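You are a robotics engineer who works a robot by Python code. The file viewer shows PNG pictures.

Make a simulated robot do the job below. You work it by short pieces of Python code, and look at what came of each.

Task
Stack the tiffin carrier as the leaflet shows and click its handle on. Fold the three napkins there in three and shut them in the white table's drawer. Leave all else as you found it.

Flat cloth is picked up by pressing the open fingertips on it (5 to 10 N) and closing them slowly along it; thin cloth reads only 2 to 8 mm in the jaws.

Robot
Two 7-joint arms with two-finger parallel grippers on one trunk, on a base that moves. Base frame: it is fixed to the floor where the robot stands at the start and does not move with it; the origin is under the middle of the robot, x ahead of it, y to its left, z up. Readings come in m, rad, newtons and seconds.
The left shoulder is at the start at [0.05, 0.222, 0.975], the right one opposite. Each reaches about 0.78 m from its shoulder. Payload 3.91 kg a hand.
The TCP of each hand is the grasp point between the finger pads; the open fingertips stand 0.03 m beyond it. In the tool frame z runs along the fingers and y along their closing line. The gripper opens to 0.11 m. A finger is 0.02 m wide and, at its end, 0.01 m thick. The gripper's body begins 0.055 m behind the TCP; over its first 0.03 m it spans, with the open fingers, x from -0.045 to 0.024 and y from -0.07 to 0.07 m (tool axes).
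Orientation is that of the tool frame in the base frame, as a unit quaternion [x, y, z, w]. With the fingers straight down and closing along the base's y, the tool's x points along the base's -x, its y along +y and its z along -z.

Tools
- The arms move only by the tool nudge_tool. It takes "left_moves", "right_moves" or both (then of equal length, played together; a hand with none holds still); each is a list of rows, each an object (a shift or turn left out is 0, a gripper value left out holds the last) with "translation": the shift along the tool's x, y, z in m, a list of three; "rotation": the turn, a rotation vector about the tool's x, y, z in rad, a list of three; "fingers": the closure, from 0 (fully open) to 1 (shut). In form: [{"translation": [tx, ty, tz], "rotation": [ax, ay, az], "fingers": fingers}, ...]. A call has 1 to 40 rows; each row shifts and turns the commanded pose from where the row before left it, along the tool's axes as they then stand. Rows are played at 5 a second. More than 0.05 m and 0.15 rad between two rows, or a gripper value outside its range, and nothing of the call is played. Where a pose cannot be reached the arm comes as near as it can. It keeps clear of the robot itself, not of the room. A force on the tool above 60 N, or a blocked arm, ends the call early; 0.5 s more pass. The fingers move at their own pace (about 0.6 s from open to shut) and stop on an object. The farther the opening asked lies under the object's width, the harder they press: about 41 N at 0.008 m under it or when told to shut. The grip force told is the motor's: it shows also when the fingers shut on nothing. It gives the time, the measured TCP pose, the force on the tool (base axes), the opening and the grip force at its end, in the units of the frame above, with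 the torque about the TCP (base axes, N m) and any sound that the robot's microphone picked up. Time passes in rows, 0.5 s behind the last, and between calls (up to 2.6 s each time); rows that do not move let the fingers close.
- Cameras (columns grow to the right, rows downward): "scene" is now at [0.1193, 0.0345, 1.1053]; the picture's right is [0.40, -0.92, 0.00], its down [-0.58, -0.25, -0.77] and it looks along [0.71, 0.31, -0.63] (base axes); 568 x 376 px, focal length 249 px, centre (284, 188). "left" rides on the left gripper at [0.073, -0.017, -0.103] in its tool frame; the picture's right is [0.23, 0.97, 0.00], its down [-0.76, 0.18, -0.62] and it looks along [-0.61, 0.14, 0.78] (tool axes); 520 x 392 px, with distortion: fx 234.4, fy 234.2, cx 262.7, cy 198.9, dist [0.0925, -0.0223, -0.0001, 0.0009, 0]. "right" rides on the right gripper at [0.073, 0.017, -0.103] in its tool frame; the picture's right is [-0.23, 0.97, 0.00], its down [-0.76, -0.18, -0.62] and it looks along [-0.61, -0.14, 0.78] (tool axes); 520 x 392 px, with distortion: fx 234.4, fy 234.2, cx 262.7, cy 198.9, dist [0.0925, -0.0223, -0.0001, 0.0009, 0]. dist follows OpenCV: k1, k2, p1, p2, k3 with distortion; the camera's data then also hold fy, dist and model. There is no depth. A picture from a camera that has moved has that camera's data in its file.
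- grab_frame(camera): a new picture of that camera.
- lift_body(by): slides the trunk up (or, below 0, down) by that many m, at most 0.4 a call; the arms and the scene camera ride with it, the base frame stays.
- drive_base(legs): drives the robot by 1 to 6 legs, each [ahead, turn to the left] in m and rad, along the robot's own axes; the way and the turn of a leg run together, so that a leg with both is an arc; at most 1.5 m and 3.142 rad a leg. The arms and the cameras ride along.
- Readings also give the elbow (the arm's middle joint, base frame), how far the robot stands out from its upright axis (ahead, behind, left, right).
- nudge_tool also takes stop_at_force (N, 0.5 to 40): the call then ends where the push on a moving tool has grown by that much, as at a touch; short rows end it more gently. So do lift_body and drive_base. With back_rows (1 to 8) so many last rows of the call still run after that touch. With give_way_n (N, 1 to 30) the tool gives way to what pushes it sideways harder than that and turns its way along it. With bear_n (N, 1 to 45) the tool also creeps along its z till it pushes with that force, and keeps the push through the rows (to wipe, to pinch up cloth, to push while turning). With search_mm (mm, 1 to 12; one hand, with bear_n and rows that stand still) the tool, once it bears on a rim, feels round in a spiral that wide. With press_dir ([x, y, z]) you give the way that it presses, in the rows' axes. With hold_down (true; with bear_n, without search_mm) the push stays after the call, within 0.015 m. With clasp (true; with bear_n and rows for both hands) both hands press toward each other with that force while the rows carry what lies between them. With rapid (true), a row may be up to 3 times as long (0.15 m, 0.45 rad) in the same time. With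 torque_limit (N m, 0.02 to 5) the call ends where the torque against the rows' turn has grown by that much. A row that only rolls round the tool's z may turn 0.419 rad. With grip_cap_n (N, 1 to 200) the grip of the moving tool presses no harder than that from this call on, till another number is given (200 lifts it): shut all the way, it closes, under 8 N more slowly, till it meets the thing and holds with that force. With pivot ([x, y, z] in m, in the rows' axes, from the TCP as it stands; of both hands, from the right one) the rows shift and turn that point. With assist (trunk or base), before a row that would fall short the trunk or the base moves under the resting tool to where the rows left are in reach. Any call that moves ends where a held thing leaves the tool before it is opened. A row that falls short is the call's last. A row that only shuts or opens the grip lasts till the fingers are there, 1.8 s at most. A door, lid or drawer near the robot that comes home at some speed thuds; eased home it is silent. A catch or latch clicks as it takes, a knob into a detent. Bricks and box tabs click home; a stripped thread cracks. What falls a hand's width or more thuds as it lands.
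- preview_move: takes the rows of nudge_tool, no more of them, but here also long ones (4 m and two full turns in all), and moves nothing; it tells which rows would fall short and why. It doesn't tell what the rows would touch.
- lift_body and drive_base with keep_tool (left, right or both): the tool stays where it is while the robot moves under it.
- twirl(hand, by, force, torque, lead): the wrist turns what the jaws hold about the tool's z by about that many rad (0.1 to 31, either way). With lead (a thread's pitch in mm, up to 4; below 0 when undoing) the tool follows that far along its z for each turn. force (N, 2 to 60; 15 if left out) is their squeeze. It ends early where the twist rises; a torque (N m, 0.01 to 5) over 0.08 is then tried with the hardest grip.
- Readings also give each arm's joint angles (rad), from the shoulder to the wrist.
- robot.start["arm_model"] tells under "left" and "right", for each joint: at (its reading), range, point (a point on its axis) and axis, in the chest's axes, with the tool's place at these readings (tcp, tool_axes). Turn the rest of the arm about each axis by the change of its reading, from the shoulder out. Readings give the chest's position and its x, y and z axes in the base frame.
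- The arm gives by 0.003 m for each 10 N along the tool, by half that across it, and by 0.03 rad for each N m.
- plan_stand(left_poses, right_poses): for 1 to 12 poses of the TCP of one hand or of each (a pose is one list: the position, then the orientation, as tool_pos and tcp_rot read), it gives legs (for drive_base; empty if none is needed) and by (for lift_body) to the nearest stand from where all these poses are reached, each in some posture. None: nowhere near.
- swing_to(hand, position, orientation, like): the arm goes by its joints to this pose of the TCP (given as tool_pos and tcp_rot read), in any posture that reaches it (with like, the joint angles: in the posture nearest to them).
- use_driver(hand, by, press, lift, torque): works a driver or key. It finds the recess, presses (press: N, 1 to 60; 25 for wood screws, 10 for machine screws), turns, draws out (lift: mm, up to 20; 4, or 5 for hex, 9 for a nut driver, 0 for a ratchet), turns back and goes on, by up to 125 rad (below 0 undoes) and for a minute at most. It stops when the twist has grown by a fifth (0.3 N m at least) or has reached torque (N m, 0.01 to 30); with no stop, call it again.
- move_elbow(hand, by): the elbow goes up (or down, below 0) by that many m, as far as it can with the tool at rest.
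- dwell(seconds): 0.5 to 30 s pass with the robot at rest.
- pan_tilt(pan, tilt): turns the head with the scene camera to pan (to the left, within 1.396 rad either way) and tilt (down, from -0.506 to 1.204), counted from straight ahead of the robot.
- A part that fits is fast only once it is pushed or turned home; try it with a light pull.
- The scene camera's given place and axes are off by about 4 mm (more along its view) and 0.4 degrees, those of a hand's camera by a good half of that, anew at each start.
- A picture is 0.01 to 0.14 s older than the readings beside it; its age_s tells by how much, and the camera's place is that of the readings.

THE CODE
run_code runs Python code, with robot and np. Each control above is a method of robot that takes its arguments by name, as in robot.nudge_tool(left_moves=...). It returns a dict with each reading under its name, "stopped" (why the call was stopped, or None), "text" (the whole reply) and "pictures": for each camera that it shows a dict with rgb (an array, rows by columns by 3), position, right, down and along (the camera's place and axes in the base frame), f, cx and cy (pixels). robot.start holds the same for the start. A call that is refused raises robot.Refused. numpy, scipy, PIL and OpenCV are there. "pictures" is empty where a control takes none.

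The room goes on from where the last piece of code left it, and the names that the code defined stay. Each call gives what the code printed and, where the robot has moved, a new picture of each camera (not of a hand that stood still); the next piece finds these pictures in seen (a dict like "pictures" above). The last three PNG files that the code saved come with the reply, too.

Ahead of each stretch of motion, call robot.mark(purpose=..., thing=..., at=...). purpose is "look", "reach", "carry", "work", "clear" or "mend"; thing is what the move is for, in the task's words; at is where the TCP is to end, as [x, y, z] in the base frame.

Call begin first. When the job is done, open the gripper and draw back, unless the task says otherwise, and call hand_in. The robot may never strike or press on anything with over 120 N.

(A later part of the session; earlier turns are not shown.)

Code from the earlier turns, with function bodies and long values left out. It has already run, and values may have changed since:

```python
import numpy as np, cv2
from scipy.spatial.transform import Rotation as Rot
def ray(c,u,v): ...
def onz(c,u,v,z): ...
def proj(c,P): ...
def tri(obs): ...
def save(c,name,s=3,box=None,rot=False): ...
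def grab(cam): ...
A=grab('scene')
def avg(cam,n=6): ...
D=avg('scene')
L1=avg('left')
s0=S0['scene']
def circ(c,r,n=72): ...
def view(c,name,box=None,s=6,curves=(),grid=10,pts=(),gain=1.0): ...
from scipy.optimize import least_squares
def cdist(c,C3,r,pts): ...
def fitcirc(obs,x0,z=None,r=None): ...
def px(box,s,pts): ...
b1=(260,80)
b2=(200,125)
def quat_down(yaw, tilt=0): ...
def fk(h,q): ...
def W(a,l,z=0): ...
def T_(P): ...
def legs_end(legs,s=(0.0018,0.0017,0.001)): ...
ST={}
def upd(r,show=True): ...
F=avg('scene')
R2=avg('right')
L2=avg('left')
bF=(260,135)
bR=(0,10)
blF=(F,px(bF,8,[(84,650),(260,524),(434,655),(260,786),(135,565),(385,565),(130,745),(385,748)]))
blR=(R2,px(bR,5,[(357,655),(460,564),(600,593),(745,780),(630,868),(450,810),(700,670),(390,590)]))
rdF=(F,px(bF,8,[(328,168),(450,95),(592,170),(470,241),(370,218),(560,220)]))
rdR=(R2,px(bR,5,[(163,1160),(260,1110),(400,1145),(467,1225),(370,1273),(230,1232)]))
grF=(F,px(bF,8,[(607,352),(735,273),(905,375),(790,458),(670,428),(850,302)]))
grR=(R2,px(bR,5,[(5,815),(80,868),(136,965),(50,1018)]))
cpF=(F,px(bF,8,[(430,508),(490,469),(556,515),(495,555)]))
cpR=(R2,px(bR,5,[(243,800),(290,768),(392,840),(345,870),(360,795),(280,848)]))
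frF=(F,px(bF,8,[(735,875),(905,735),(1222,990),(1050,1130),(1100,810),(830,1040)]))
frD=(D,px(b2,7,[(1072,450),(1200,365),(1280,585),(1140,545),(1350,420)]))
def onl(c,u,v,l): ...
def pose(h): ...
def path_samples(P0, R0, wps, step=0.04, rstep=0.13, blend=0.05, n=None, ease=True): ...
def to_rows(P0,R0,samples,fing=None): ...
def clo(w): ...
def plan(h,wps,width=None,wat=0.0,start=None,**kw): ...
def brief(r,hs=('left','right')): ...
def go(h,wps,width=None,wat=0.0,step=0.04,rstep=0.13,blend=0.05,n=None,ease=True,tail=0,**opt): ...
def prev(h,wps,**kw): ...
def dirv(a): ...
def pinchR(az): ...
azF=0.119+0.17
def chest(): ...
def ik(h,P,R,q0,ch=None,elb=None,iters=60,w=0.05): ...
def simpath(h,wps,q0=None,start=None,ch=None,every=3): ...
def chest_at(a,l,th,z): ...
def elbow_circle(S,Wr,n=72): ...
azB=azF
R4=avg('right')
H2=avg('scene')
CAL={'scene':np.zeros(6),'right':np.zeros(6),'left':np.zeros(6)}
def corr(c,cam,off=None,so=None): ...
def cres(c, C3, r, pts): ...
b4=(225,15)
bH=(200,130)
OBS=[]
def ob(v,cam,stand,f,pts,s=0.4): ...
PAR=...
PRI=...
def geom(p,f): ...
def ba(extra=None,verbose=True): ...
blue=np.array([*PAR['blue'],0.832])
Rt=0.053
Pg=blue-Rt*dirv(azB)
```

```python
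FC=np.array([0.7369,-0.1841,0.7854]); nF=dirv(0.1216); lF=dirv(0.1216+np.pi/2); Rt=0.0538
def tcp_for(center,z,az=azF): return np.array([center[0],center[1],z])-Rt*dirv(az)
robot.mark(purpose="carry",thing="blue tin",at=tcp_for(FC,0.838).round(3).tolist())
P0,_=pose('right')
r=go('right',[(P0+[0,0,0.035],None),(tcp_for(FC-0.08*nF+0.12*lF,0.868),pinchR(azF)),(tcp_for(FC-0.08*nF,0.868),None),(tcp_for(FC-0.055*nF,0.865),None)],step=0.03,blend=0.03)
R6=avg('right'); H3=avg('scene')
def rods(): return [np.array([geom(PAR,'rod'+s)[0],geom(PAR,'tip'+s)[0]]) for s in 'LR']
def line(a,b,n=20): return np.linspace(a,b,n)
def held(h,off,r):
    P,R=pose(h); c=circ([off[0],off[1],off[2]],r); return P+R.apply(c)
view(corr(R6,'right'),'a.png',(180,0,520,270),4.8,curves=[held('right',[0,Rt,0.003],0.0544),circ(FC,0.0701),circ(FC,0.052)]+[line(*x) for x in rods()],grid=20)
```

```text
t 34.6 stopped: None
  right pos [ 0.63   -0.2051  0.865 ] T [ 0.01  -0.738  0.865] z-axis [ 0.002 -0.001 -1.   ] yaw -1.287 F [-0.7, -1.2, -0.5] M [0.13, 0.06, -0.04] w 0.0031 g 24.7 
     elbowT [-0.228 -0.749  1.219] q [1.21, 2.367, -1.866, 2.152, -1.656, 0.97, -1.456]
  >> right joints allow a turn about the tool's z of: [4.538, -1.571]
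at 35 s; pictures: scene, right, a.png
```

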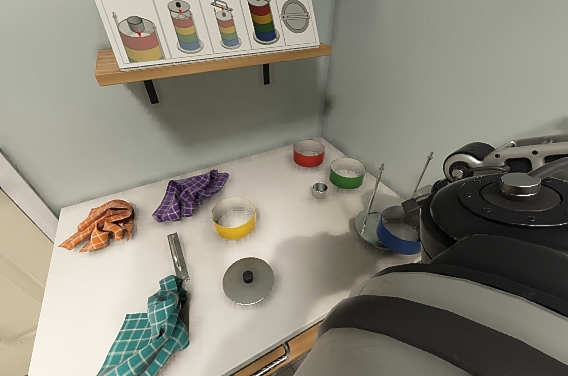

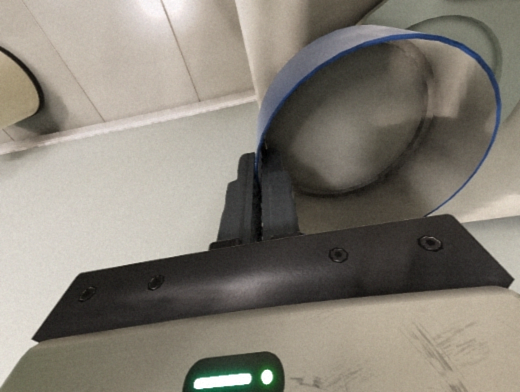

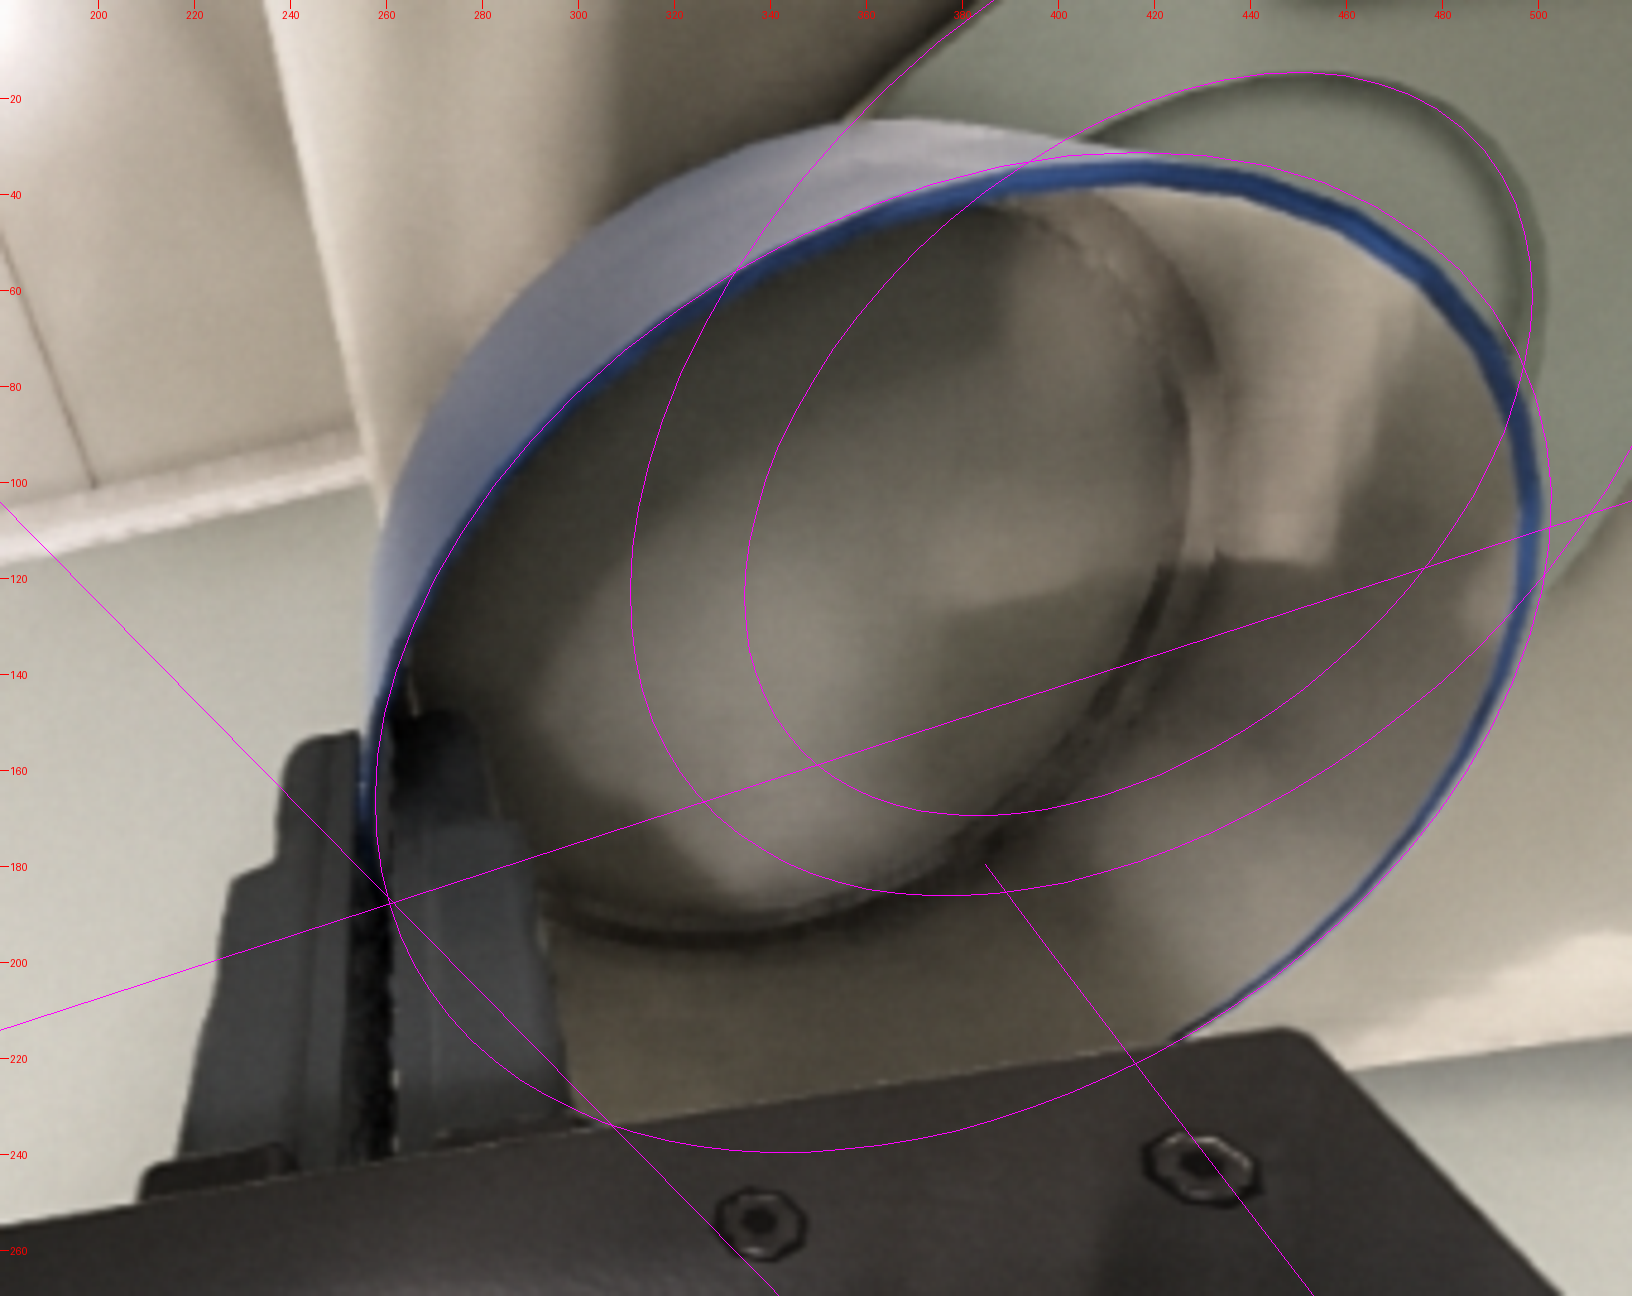

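```python
def totool(c,h,P=None,R=None):
    if P is None: P,R=pose(h)
    d=dict(c); Ri=R.inv()
    d.update(position=Ri.apply(np.array(c['position'])-P),right=Ri.apply(c['right']),down=Ri.apply(c['down']),along=Ri.apply(c['along'])); return d
def fit_c(c,pts,x0,free=(0,1,2)):
    x0=np.array(x0,float); free=list(free)
    def f(y):
        x=x0.copy(); x[free]=y; return cres(c,x[:3],x[3],pts)
    s=least_squares(f,x0[free],diff_step=None,x_scale=0.001); x=x0.copy(); x[free]=s.x
    return x,s.fun.round(1)
b6=(180,0)
c6=corr(R6,'right')
rim=px(b6,4.8,[(395,640),(510,455),(730,268),(890,197),(1130,160),(1345,205),(1490,340),(1540,520),(1490,730),(1380,885),(1200,1030)])
print(fit_c(totool(c6,'right'),rim,[0,0.053,0.003,0.0544]))
print(fit_c(totool(c6,'right'),rim,[0,0.053,0.003,0.055]))
rec=px(b6,4.8,[(1090,132),(1200,88),(1320,71),(1440,97),(1515,170),(1548,280)])
print(fit_c(c6,rec,[*FC,0.052],(0,1)),fit_c(c6,rec,[*FC,0.0535],(0,1)))
print(fit_c(c6,px(b6,4.8,[(865,118),(930,55),(995,3),(1555,585),(1625,490)]),[*FC,0.0701],(0,1)))
```

```text
(array([0.00013095, 0.05207267, 0.00156492, 0.0544    ]), array([ 0.4,  0.5, -0.7, -0.5,  0.1, -0.2,  0.9,  0.2, -0.8, -0.4,  0.3]))
(array([-0.00067572,  0.05245729,  0.00269487,  0.055     ]), array([ 0.4,  0.5, -0.7, -0.5,  0.1, -0.2,  0.9,  0.2, -0.8, -0.4,  0.3]))
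(array([ 0.73877134, -0.1838486 ,  0.7854    ,  0.052     ]), array([ 0.1, -0.1, -0.2,  0.3, -0.2,  0.1])) (array([ 0.73841157, -0.18544536,  0.7854    ,  0.0535    ]), array([-0.3, -0.2,  0.1,  0.6, -0.2, -0.4]))
(array([ 0.73954042, -0.18244946,  0.7854    ,  0.0701    ]), array([ 0.3,  0.1, -0.2,  0.4, -0.2]))
at 35 s; pictures: none, as the robot has not moved
```

```python
FC=np.array([0.7390,-0.1838,0.7854])
def tcp_off(center,z,R,off): 
    p=np.array([center[0],center[1],0])-R.apply([off[0],off[1],off[2] if len(off)>2 else 0]); p[2]=z; return p
RF=pinchR(azF); off=[-0.0003,0.0523]
r=go('right',[(tcp_off(FC,0.862,RF,off),RF),(tcp_off(FC,0.849,RF,off),None)],step=0.018,blend=0.012)
R7=avg('right',3)
r=go('right',[(tcp_off(FC,0.830,RF,off),RF)],step=0.003,ease=False,stop_at_force=6)
R8=avg('right',3); H4=avg('scene',3)
view(corr(R8,'right'),'a.png',(180,0,520,270),3.5,curves=[circ(FC,0.0701)],grid=20)
view(H4,'b.png',(330,130,460,270),7)
```

```text
t 36.2 stopped: None
  right pos [ 0.6881 -0.1987  0.8483] T [ 0.068 -0.748  0.848] z-axis [ 0.002 -0.001 -1.   ] yaw -1.287 F [-1.1, -1.2, -0.5] M [0.4, -0.01, 0.03] w 0.0031 g 24.6 
     elbowT [-0.173 -0.767  1.197] q [1.246, 2.161, -1.854, 1.977, -1.625, 0.991, -1.421]
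  >> right joints allow a turn about the tool's z of: [4.363, -1.571]
t 38.2 stopped: stopped in row 7 (right hand): the force on the tool changed by as much as was asked; the commanded pose now lies on the row's line, as far along as the tool got
  right pos [ 0.6883 -0.1989  0.8363] T [ 0.068 -0.748  0.836] z-axis [ 0.003  0.    -1.   ] yaw -1.281 F [-0.6, -1.3, -1.4] M [0.2, 0.29, -0.04] w 0.0031 g 25.5 
     elbowT [-0.166 -0.768  1.195] q [1.241, 2.135, -1.89, 1.957, -1.632, 0.948, -1.421]
  >> right joints allow a turn about the tool's z of: [4.363, -1.571] | stopped in row 7 (right hand): the force on the tool changed by as much as was asked; the commanded pose now lies on the row's line, as far along as the tool got
at 38 s; pictures: scene, right, a.png, b.png
```

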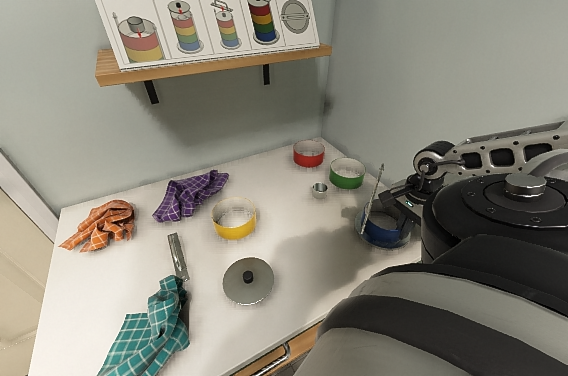

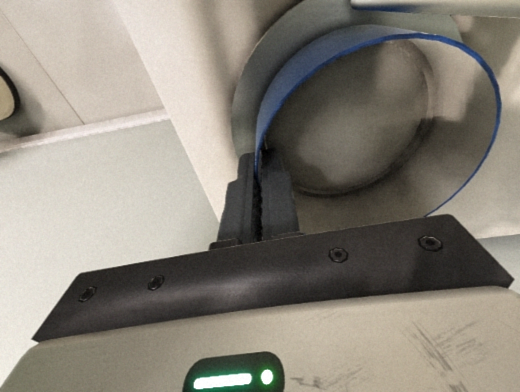

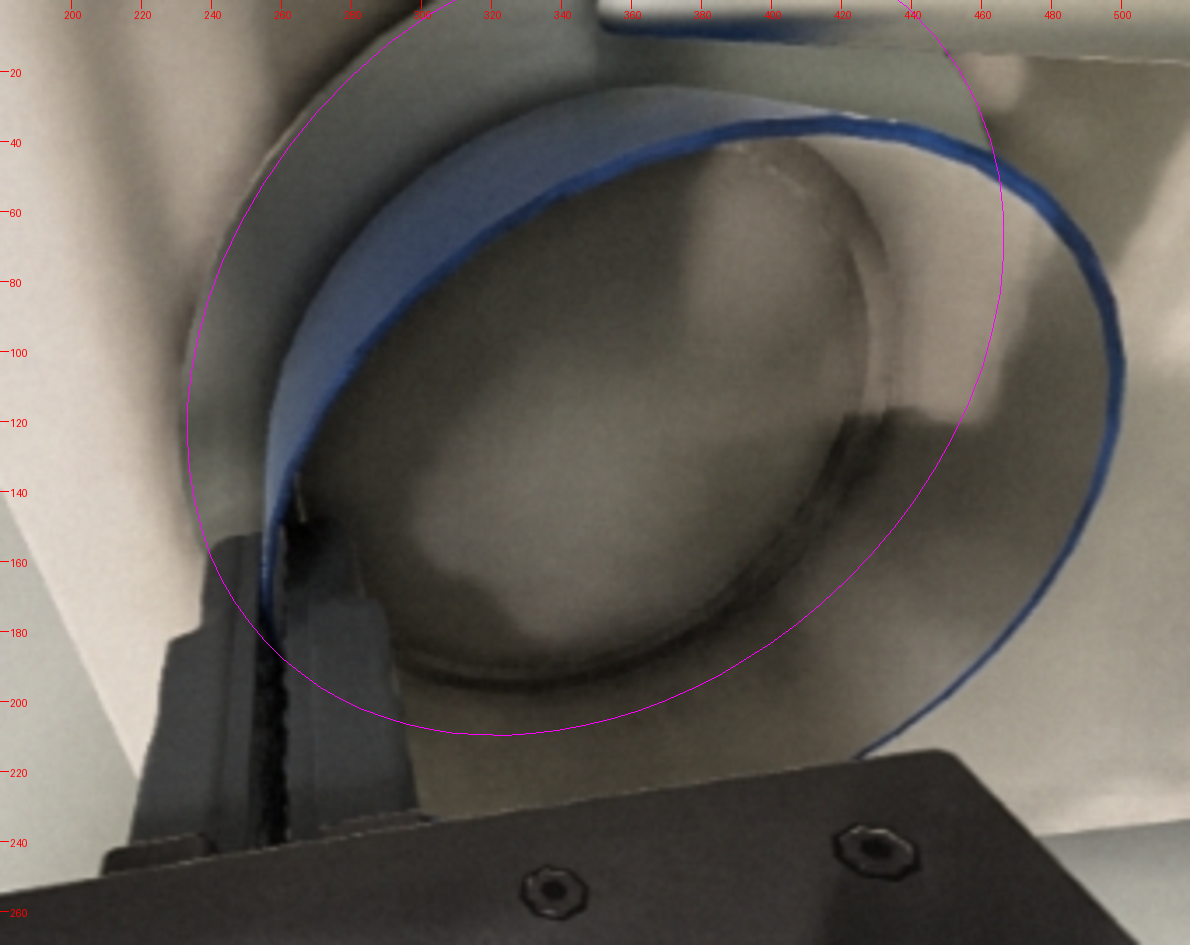

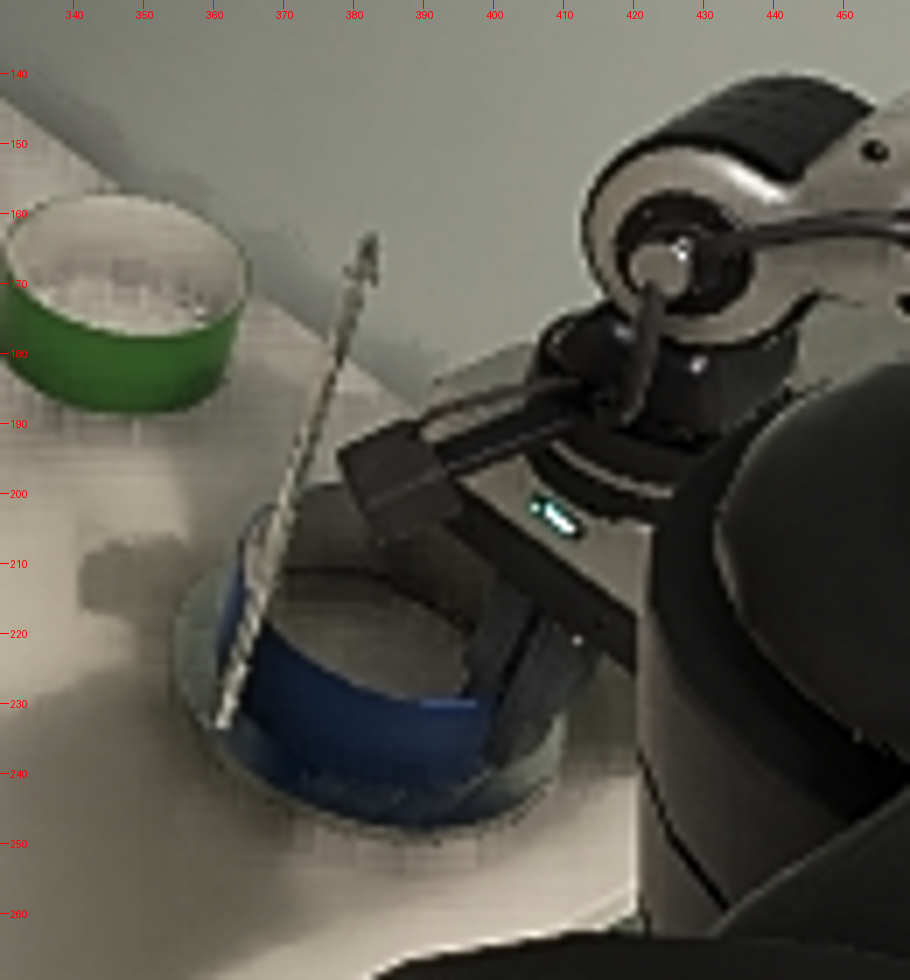

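```python
robot.mark(purpose="clear",thing="blue tin",at=[0.69,-0.2,1.05])
P0,R0=pose('right')
rows=[{'fingers':clo(0.028)},{}]+plan('right',[(P0+[0,0,0.23],None),(P0+[0.035,0,0.245],None)],step=0.04,blend=0.03)
r=brief(robot.nudge_tool(right_moves=rows),('right',))
R9=avg('right'); H5=avg('scene')
cur=[circ(FC,0.0701),circ([FC[0],FC[1],0.8335],0.0547)]+[line(*x) for x in rods()]
view(corr(R9,'right'),'a.png',(150,0,450,260),5.5,curves=cur,grid=20)
view(corr(H5,'scene'),'b.png',(280,120,460,270),7,curves=cur)
```

```text
t 40.9 stopped: None
  right pos [ 0.7251 -0.1986  1.0811] T [ 0.103 -0.757  1.081] z-axis [-0.003  0.002 -1.   ] yaw -1.28 F [-0.9, -1.2, -0.2] M [0.21, 0.01, 0.05] w 0.0281 g 0.1 
     elbowT [-0.183 -0.756  1.24 ] q [1.112, 2.239, -1.025, 1.847, -1.25, 1.662, -1.536]
  >> right joints allow a turn about the tool's z of: [4.887, -1.396]
at 41 s; pictures: scene, right, a.png, b.png
```

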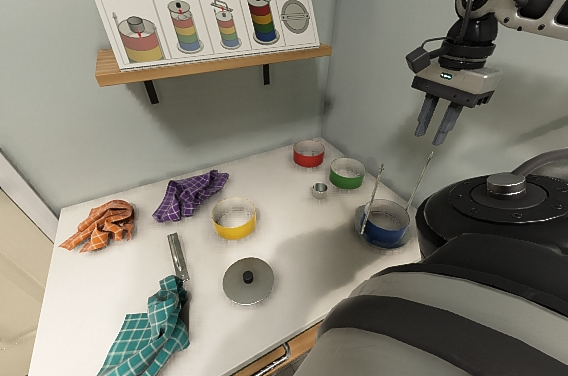

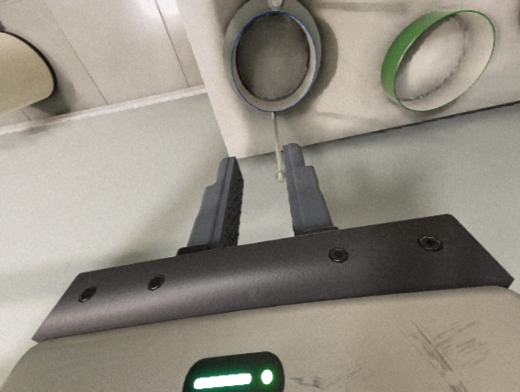

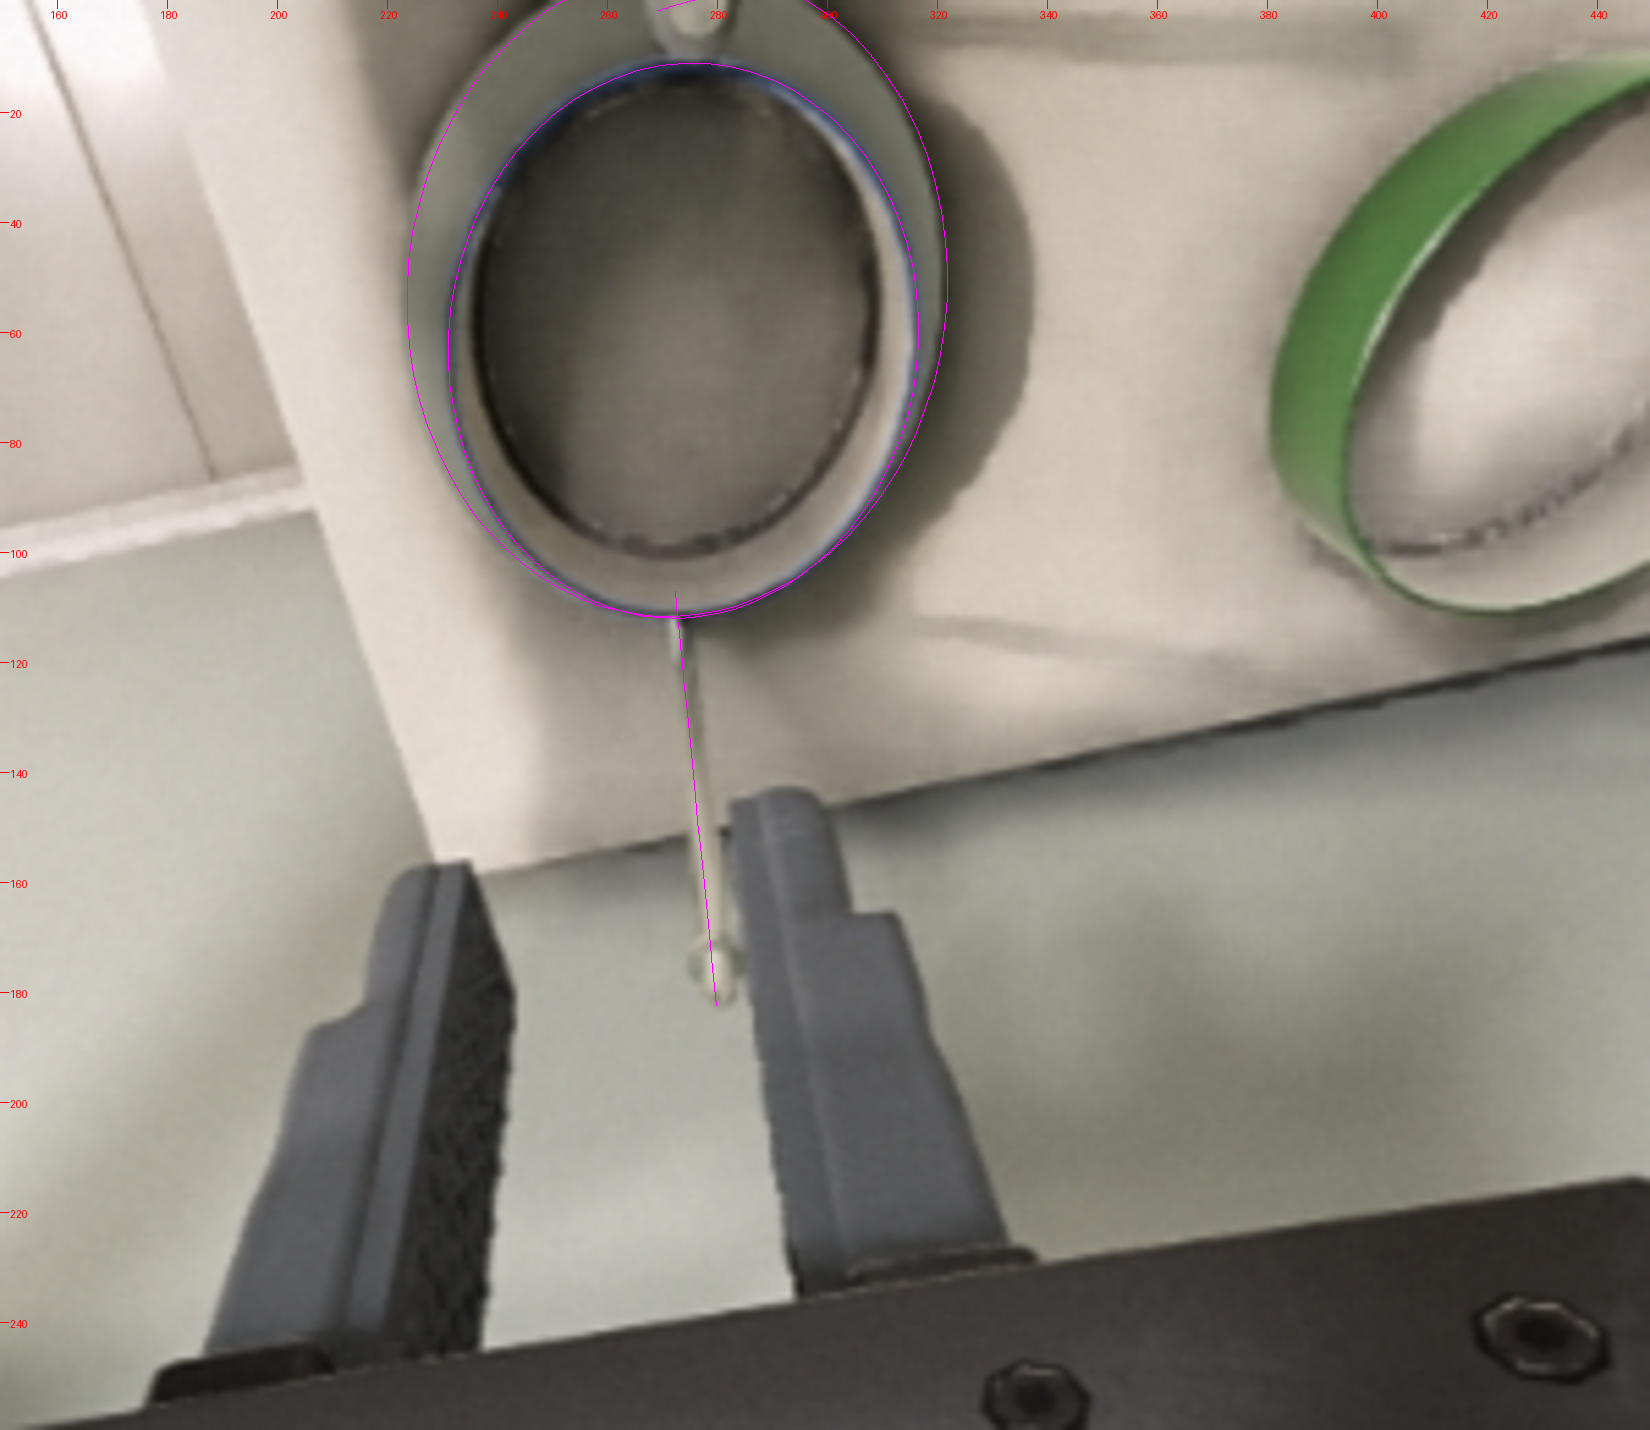

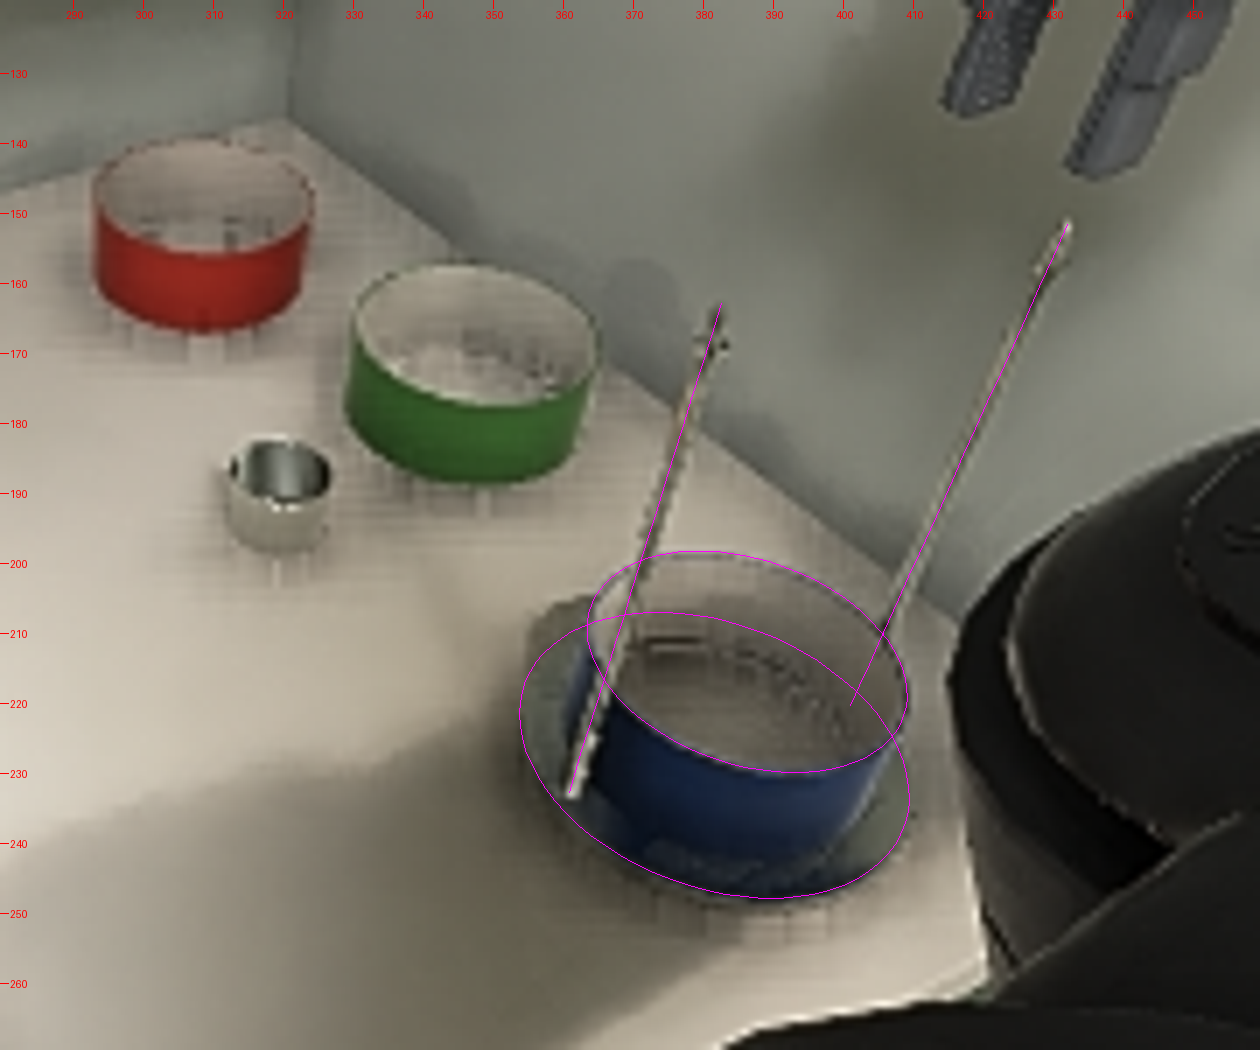

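```python
b9=(150,0)
ob(R9,'right',2,'green',px(b9,5.5,[(1345,470),(1380,320),(1480,180),(1640,85),(1385,572),(1500,612),(1640,567)]))
b5=(280,120)
ob(H5,'scene',2,'green',px(b5,7,[(353,320),(460,263),(598,345),(500,407),(400,380),(555,285)]))
ob(H5,'scene',2,'red',px(b5,7,[(94,192),(205,138),(314,200),(205,254)]))
ob(H5,'scene',2,'cup',px(b5,7,[(228,467),(280,439),(332,472),(282,503)]))
ob(R6,'right',2,'recess',rec,0.5); ob(R6,'right',2,'frame',px(b6,4.8,[(865,118),(930,55),(995,3),(1555,585),(1625,490)]),0.5)
ob(R8,'right',2,'frame',px(b6,3.5,[(186,400),(215,265),(290,128),(410,12),(965,80),(985,125)]),0.7)
ob(R9,'right',2,'frame',px(b9,5.5,[(406,300),(450,120),(520,30),(947,280),(905,120),(445,470)]),0.6)
ob(R9,'right',2,'tipR',px(b9,5.5,[(721,993)]),0.7)
ba(verbose=False)
for k in ('green','red','cup','yellow','lid','frame','tin','rod','zt','right','scene'): print(k,np.round(PAR[k],4))
def segdist(P,a,b):
    d=b-a;t=np.clip((P-a)@d/(d@d),0,1);return np.linalg.norm(a+t*d-P)
def clear_path(h,wps,q0=None,start=None,ch=None):
    P0,R0=start if start else pose(h); q=np.array(ST[h+'_joint angles']) if q0 is None else q0
    sm,ts,s=path_samples(P0,R0,wps,step=0.02,rstep=0.1); m=9;el_=9;er=0
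    for p,r_ in sm:
        q,err,pts=ik(h,p,r_,q,ch); er=max(er,err); el_=min(el_,T_(pts[3])[1])
        for rd in rods():
            m=min(m,segdist(rd[1],pts[3],pts[5]),segdist(rd[1],pts[1],pts[3]))
    print('min link axis to rod tip',round(m,3),'min elbow l',round(el_,3),'ik err',round(er,4),'q',q.round(2),'elbow',T_(pts[3]).round(3))
green=np.array([*PAR['green'],0.832]); Pg=tcp_off(green,0.832,RF,[0,0.0523])
wps=[(Pg+[0,0,0.22],RF),(Pg,None)]
clear_path('right',wps)
```

```text
rms 0.9128351226292138
green [ 0.9514 -0.1733]
red [ 1.0901 -0.0871]
cup [ 0.8981 -0.0649  0.811   0.0215]
yellow [0.8341 0.1904]
lid [0.6642 0.1745 0.788  0.0548]
frame [ 0.738  -0.1828  0.7865  0.0699]
tin [0.8295 0.0542]
rod [0.1247 0.1197 1.0009]
zt [0.7746]
right [ 0.0008 -0.0013  0.0007  0.003   0.0036  0.0011]
scene [ 0.0044 -0.0019  0.     -0.0054  0.0002 -0.0036]
min link axis to rod tip 0.087 min elbow l -0.765 ik err 0.0 q [ 0.6   1.45 -0.95  1.   -1.47  1.22 -1.73] elbow [ 0.01  -0.736  1.118]
at 41 s; pictures: none, as the robot has not moved
```

```python
def pinch_rows(): return [{'fingers':0.85},{'fingers':1.0},{}]
robot.mark(purpose="reach",thing="green tin",at=Pg.round(3).tolist())
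r=go('right',[(Pg+[-0.03,0,0.2],RF),(Pg+[0,0,0.08],None),(Pg,None)],blend=0.06,step=0.038)
if r['stopped'] is None:
    r=brief(robot.nudge_tool(right_moves=pinch_rows()),('right',))
R10=avg('right')
view(totool(corr(R10,'right'),'right'),'a.png',(180,0,520,270),4.8,curves=[circ([-0.0003,0.0523,0.002],0.0547)],grid=20)
```

```text
t 43.5 stopped: None
  right pos [ 0.9016 -0.1879  0.8321] T [ 0.277 -0.793  0.832] z-axis [ 0.001  0.002 -1.   ] yaw -1.28 F [0.0, -1.2, -0.6] M [0.16, 0.18, 0.12] w 0.0281 g 0.0 
     elbowT [ 0.012 -0.736  1.122] q [0.723, 1.457, -1.105, 1.0, -1.431, 1.204, -1.74]
  >> right joints allow a turn about the tool's z of: [4.712, -1.222]
t 45.0 stopped: None
  right pos [ 0.9017 -0.1877  0.8322] T [ 0.277 -0.793  0.832] z-axis [ 0.001  0.002 -1.   ] yaw -1.28 F [0.0, -0.5, -0.8] M [0.04, 0.2, 0.13] w 0.0035 g 25.4 
     elbowT [ 0.012 -0.736  1.122] q [0.723, 1.456, -1.105, 0.998, -1.433, 1.206, -1.74]
  >> right joints allow a turn about the tool's z of: [4.712, -1.222]
at 45 s; pictures: scene, right, a.png
```

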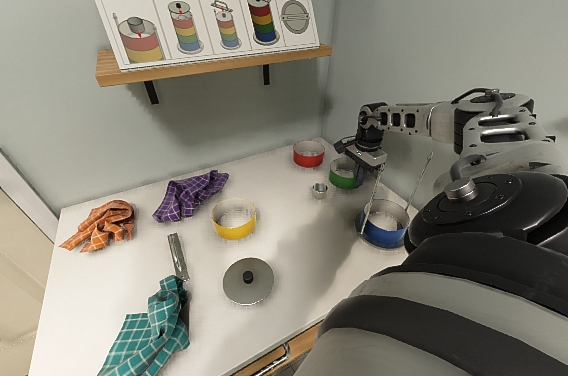

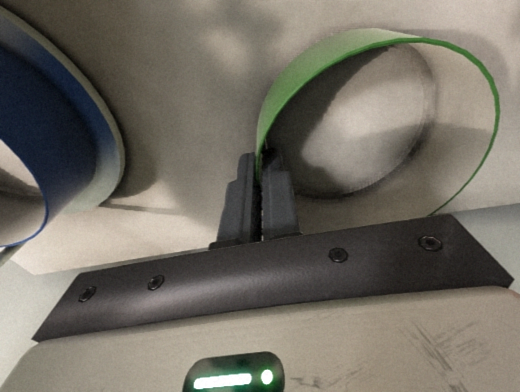

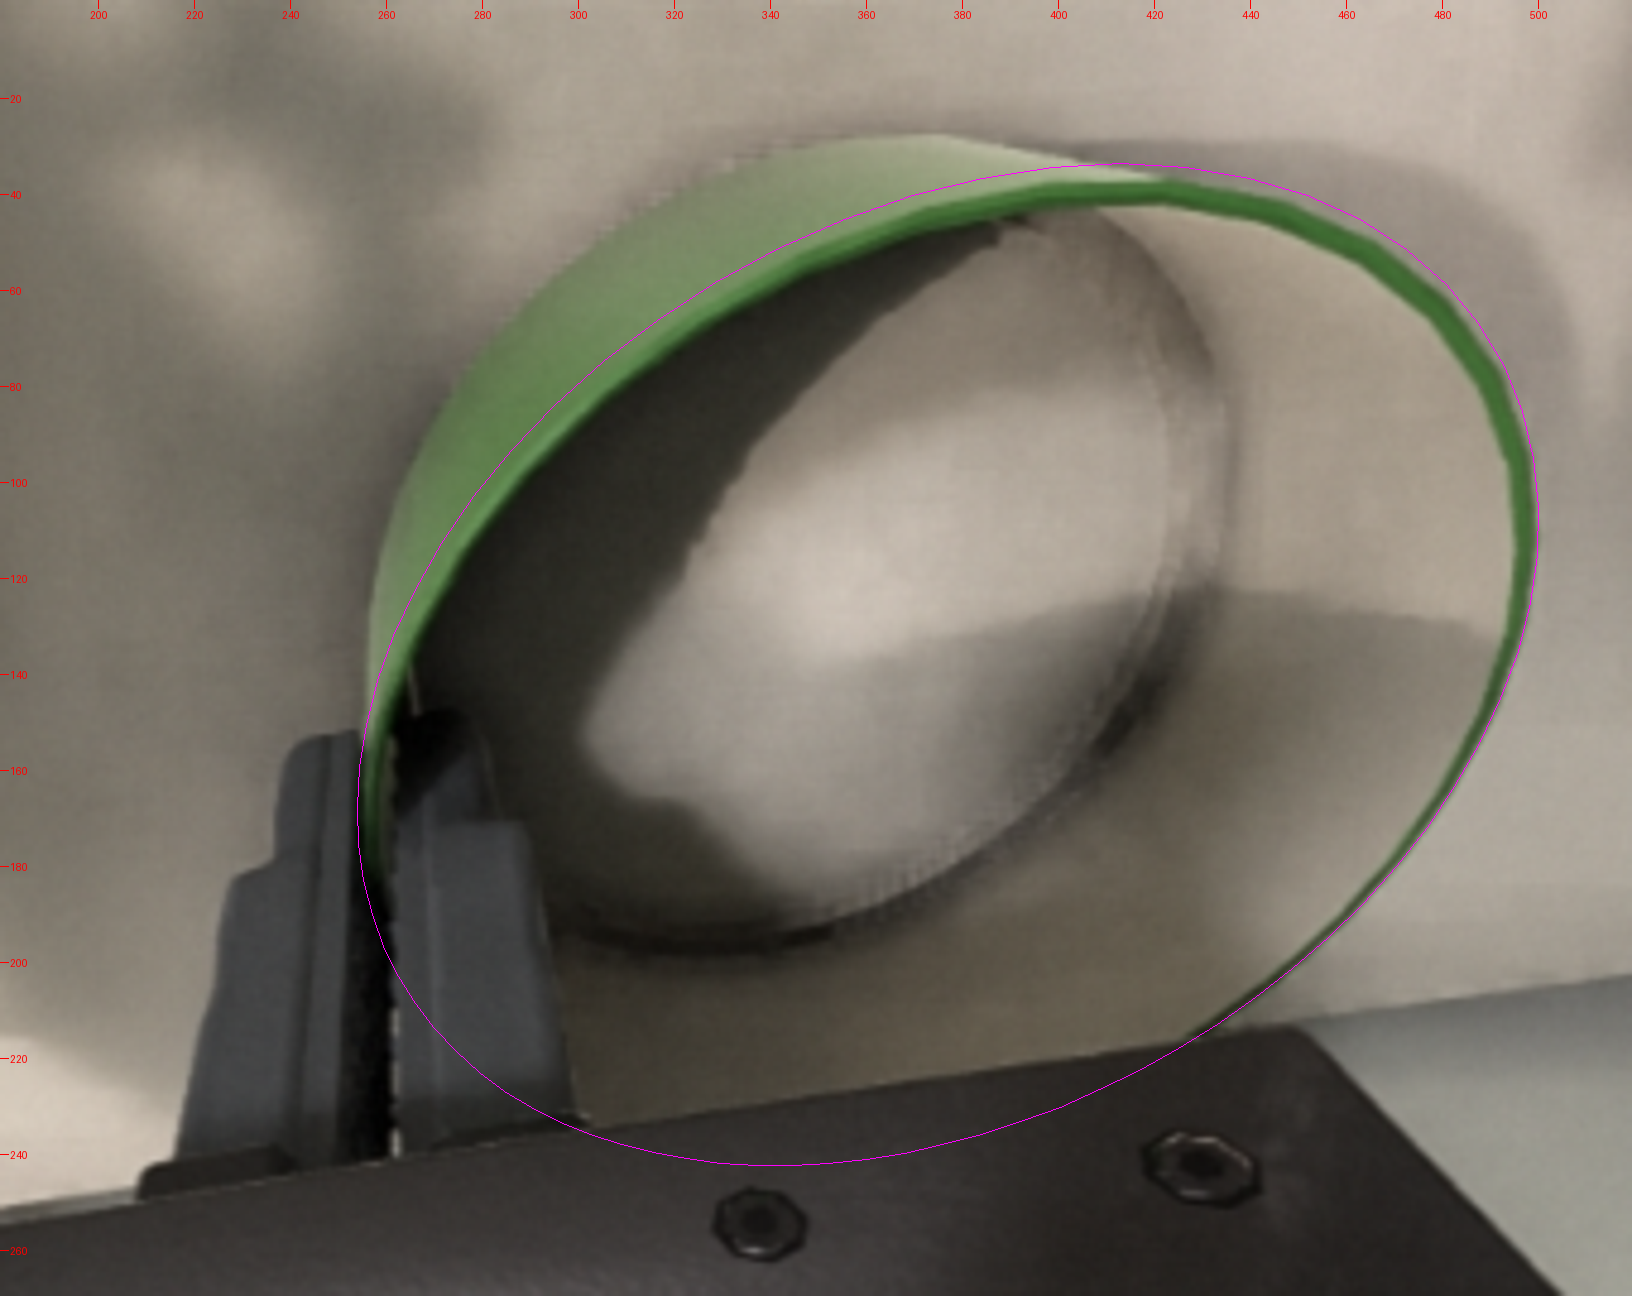

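```python
P6,R6r=np.array([0.63,-0.2051,0.865]),None
rimG=px(b6,4.8,[(408,650),(530,460),(700,318),(920,207),(1120,180),(1370,238),(1497,370),(1537,530),(1480,740),(1350,915),(1200,1033)])
TC=totool(corr(R10,'right'),'right')   # the camera in the tool frame (fixed)
xb,_=fit_c(TC,rim,[0,0.053,0.003,0.0547]); xg,e=fit_c(TC,rimG,[0,0.053,0.003,0.0547]); print(xb,xg,e)
SC=np.array([0.6883,-0.1989,0])+quat_down(-1.281).apply([xb[0],xb[1],0]); SC[2]=0; print('stack centre',SC)
off=xg[:2]
Pd=tcp_off(SC,0.884,RF,off); P0,_=pose('right')
robot.mark(purpose="carry",thing="green tin",at=Pd.round(3).tolist())
r=go('right',[(P0+[-0.02,0,0.10],RF),(P0+[-0.06,0,0.25],None),(Pd+[0,0,0.20],None),(Pd+[0,0,0.16],None)],blend=0.04,step=0.038)
R11=avg('right',3); H6=avg('scene',3)
view(H6,'b.png',(330,110,470,270),6)
```

```text
[-0.00015293  0.05266232  0.00246843  0.0547    ] [-0.00181948  0.05393601  0.00404182  0.0547    ] [-0.2  0.2  0.7 -0.9  0.1 -0.   0.4 -0.2  0.  -0.  -0. ]
stack centre [ 0.73881011 -0.18399793  0.        ]
t 48.1 stopped: None
  right pos [ 0.686  -0.1974  1.0432] T [ 0.066 -0.746  1.043] z-axis [-0.     0.003 -1.   ] yaw -1.28 F [-0.2, -1.0, -1.1] M [0.19, 0.12, -0.12] w 0.0035 g 24.8 
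     elbowT [-0.223 -0.748  1.232] q [1.204, 2.361, -1.197, 2.028, -1.29, 1.555, -1.524]
  >> right joints allow a turn about the tool's z of: [4.712, -1.396]
at 48 s; pictures: scene, right, b.png
```

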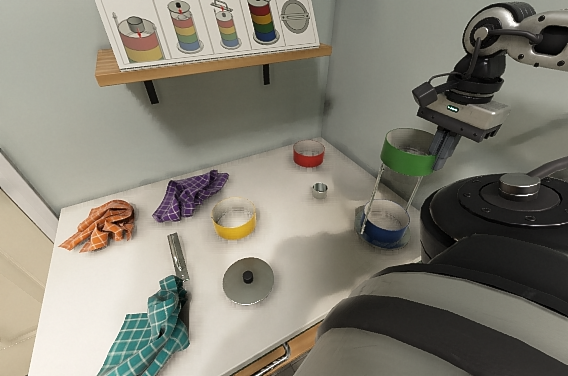

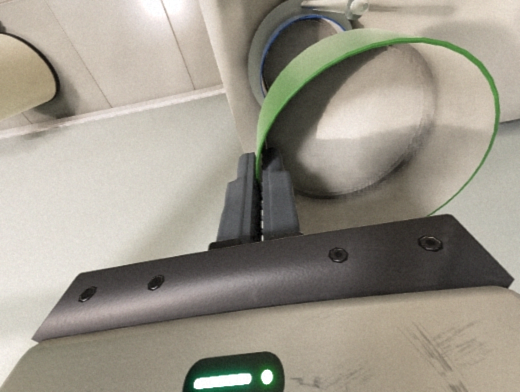

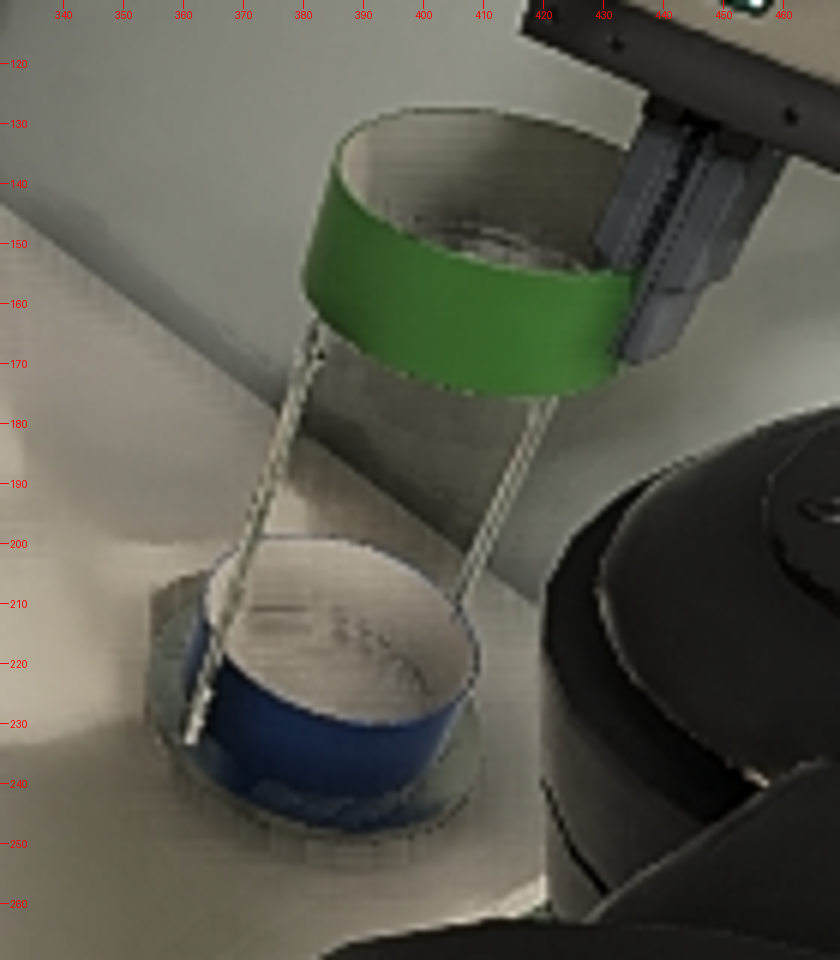

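```python
off=[-0.0012,0.0534]
r=go('right',[(tcp_off(SC,0.899,RF,off),RF)],step=0.025)
r=go('right',[(tcp_off(SC,0.876,RF,off),RF)],step=0.003,ease=False,stop_at_force=6)
R12=avg('right',3); H7=avg('scene',3)
view(corr(R12,'right'),'a.png',(180,0,520,270),3.5,grid=20)
view(H7,'b.png',(330,130,460,270),7)
```

```text
t 49.9 stopped: None
  right pos [ 0.6882 -0.1983  0.8993] T [ 0.068 -0.747  0.899] z-axis [ 0.001 -0.008 -1.   ] yaw -1.28 F [-0.6, -1.3, -0.9] M [0.25, 0.08, 0.1] w 0.0035 g 24.8 
     elbowT [-0.195 -0.761  1.207] q [1.239, 2.246, -1.682, 2.039, -1.559, 1.148, -1.456]
  >> right joints allow a turn about the tool's z of: [4.363, -1.396]
t 52.1 stopped: stopped in row 8 (right hand): the force on the tool changed by as much as was asked; the commanded pose now lies on the row's line, as far along as the tool got
  right pos [ 0.6868 -0.1979  0.8811] T [ 0.067 -0.746  0.881] z-axis [ 0.003  0.    -1.   ] yaw -1.287 F [-0.3, -1.6, 1.4] M [0.28, 0.07, -0.06] w 0.0035 g 24.7 
     elbowT [-0.189 -0.763  1.205] q [1.237, 2.224, -1.744, 2.023, -1.576, 1.084, -1.443]
  >> right joints allow a turn about the tool's z of: [4.363, -1.396] | stopped in row 8 (right hand): the force on the tool changed by as much as was asked; the commanded pose now lies on the row's line, as far along as the tool got
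at 52 s; pictures: scene, right, a.png, b.png
```

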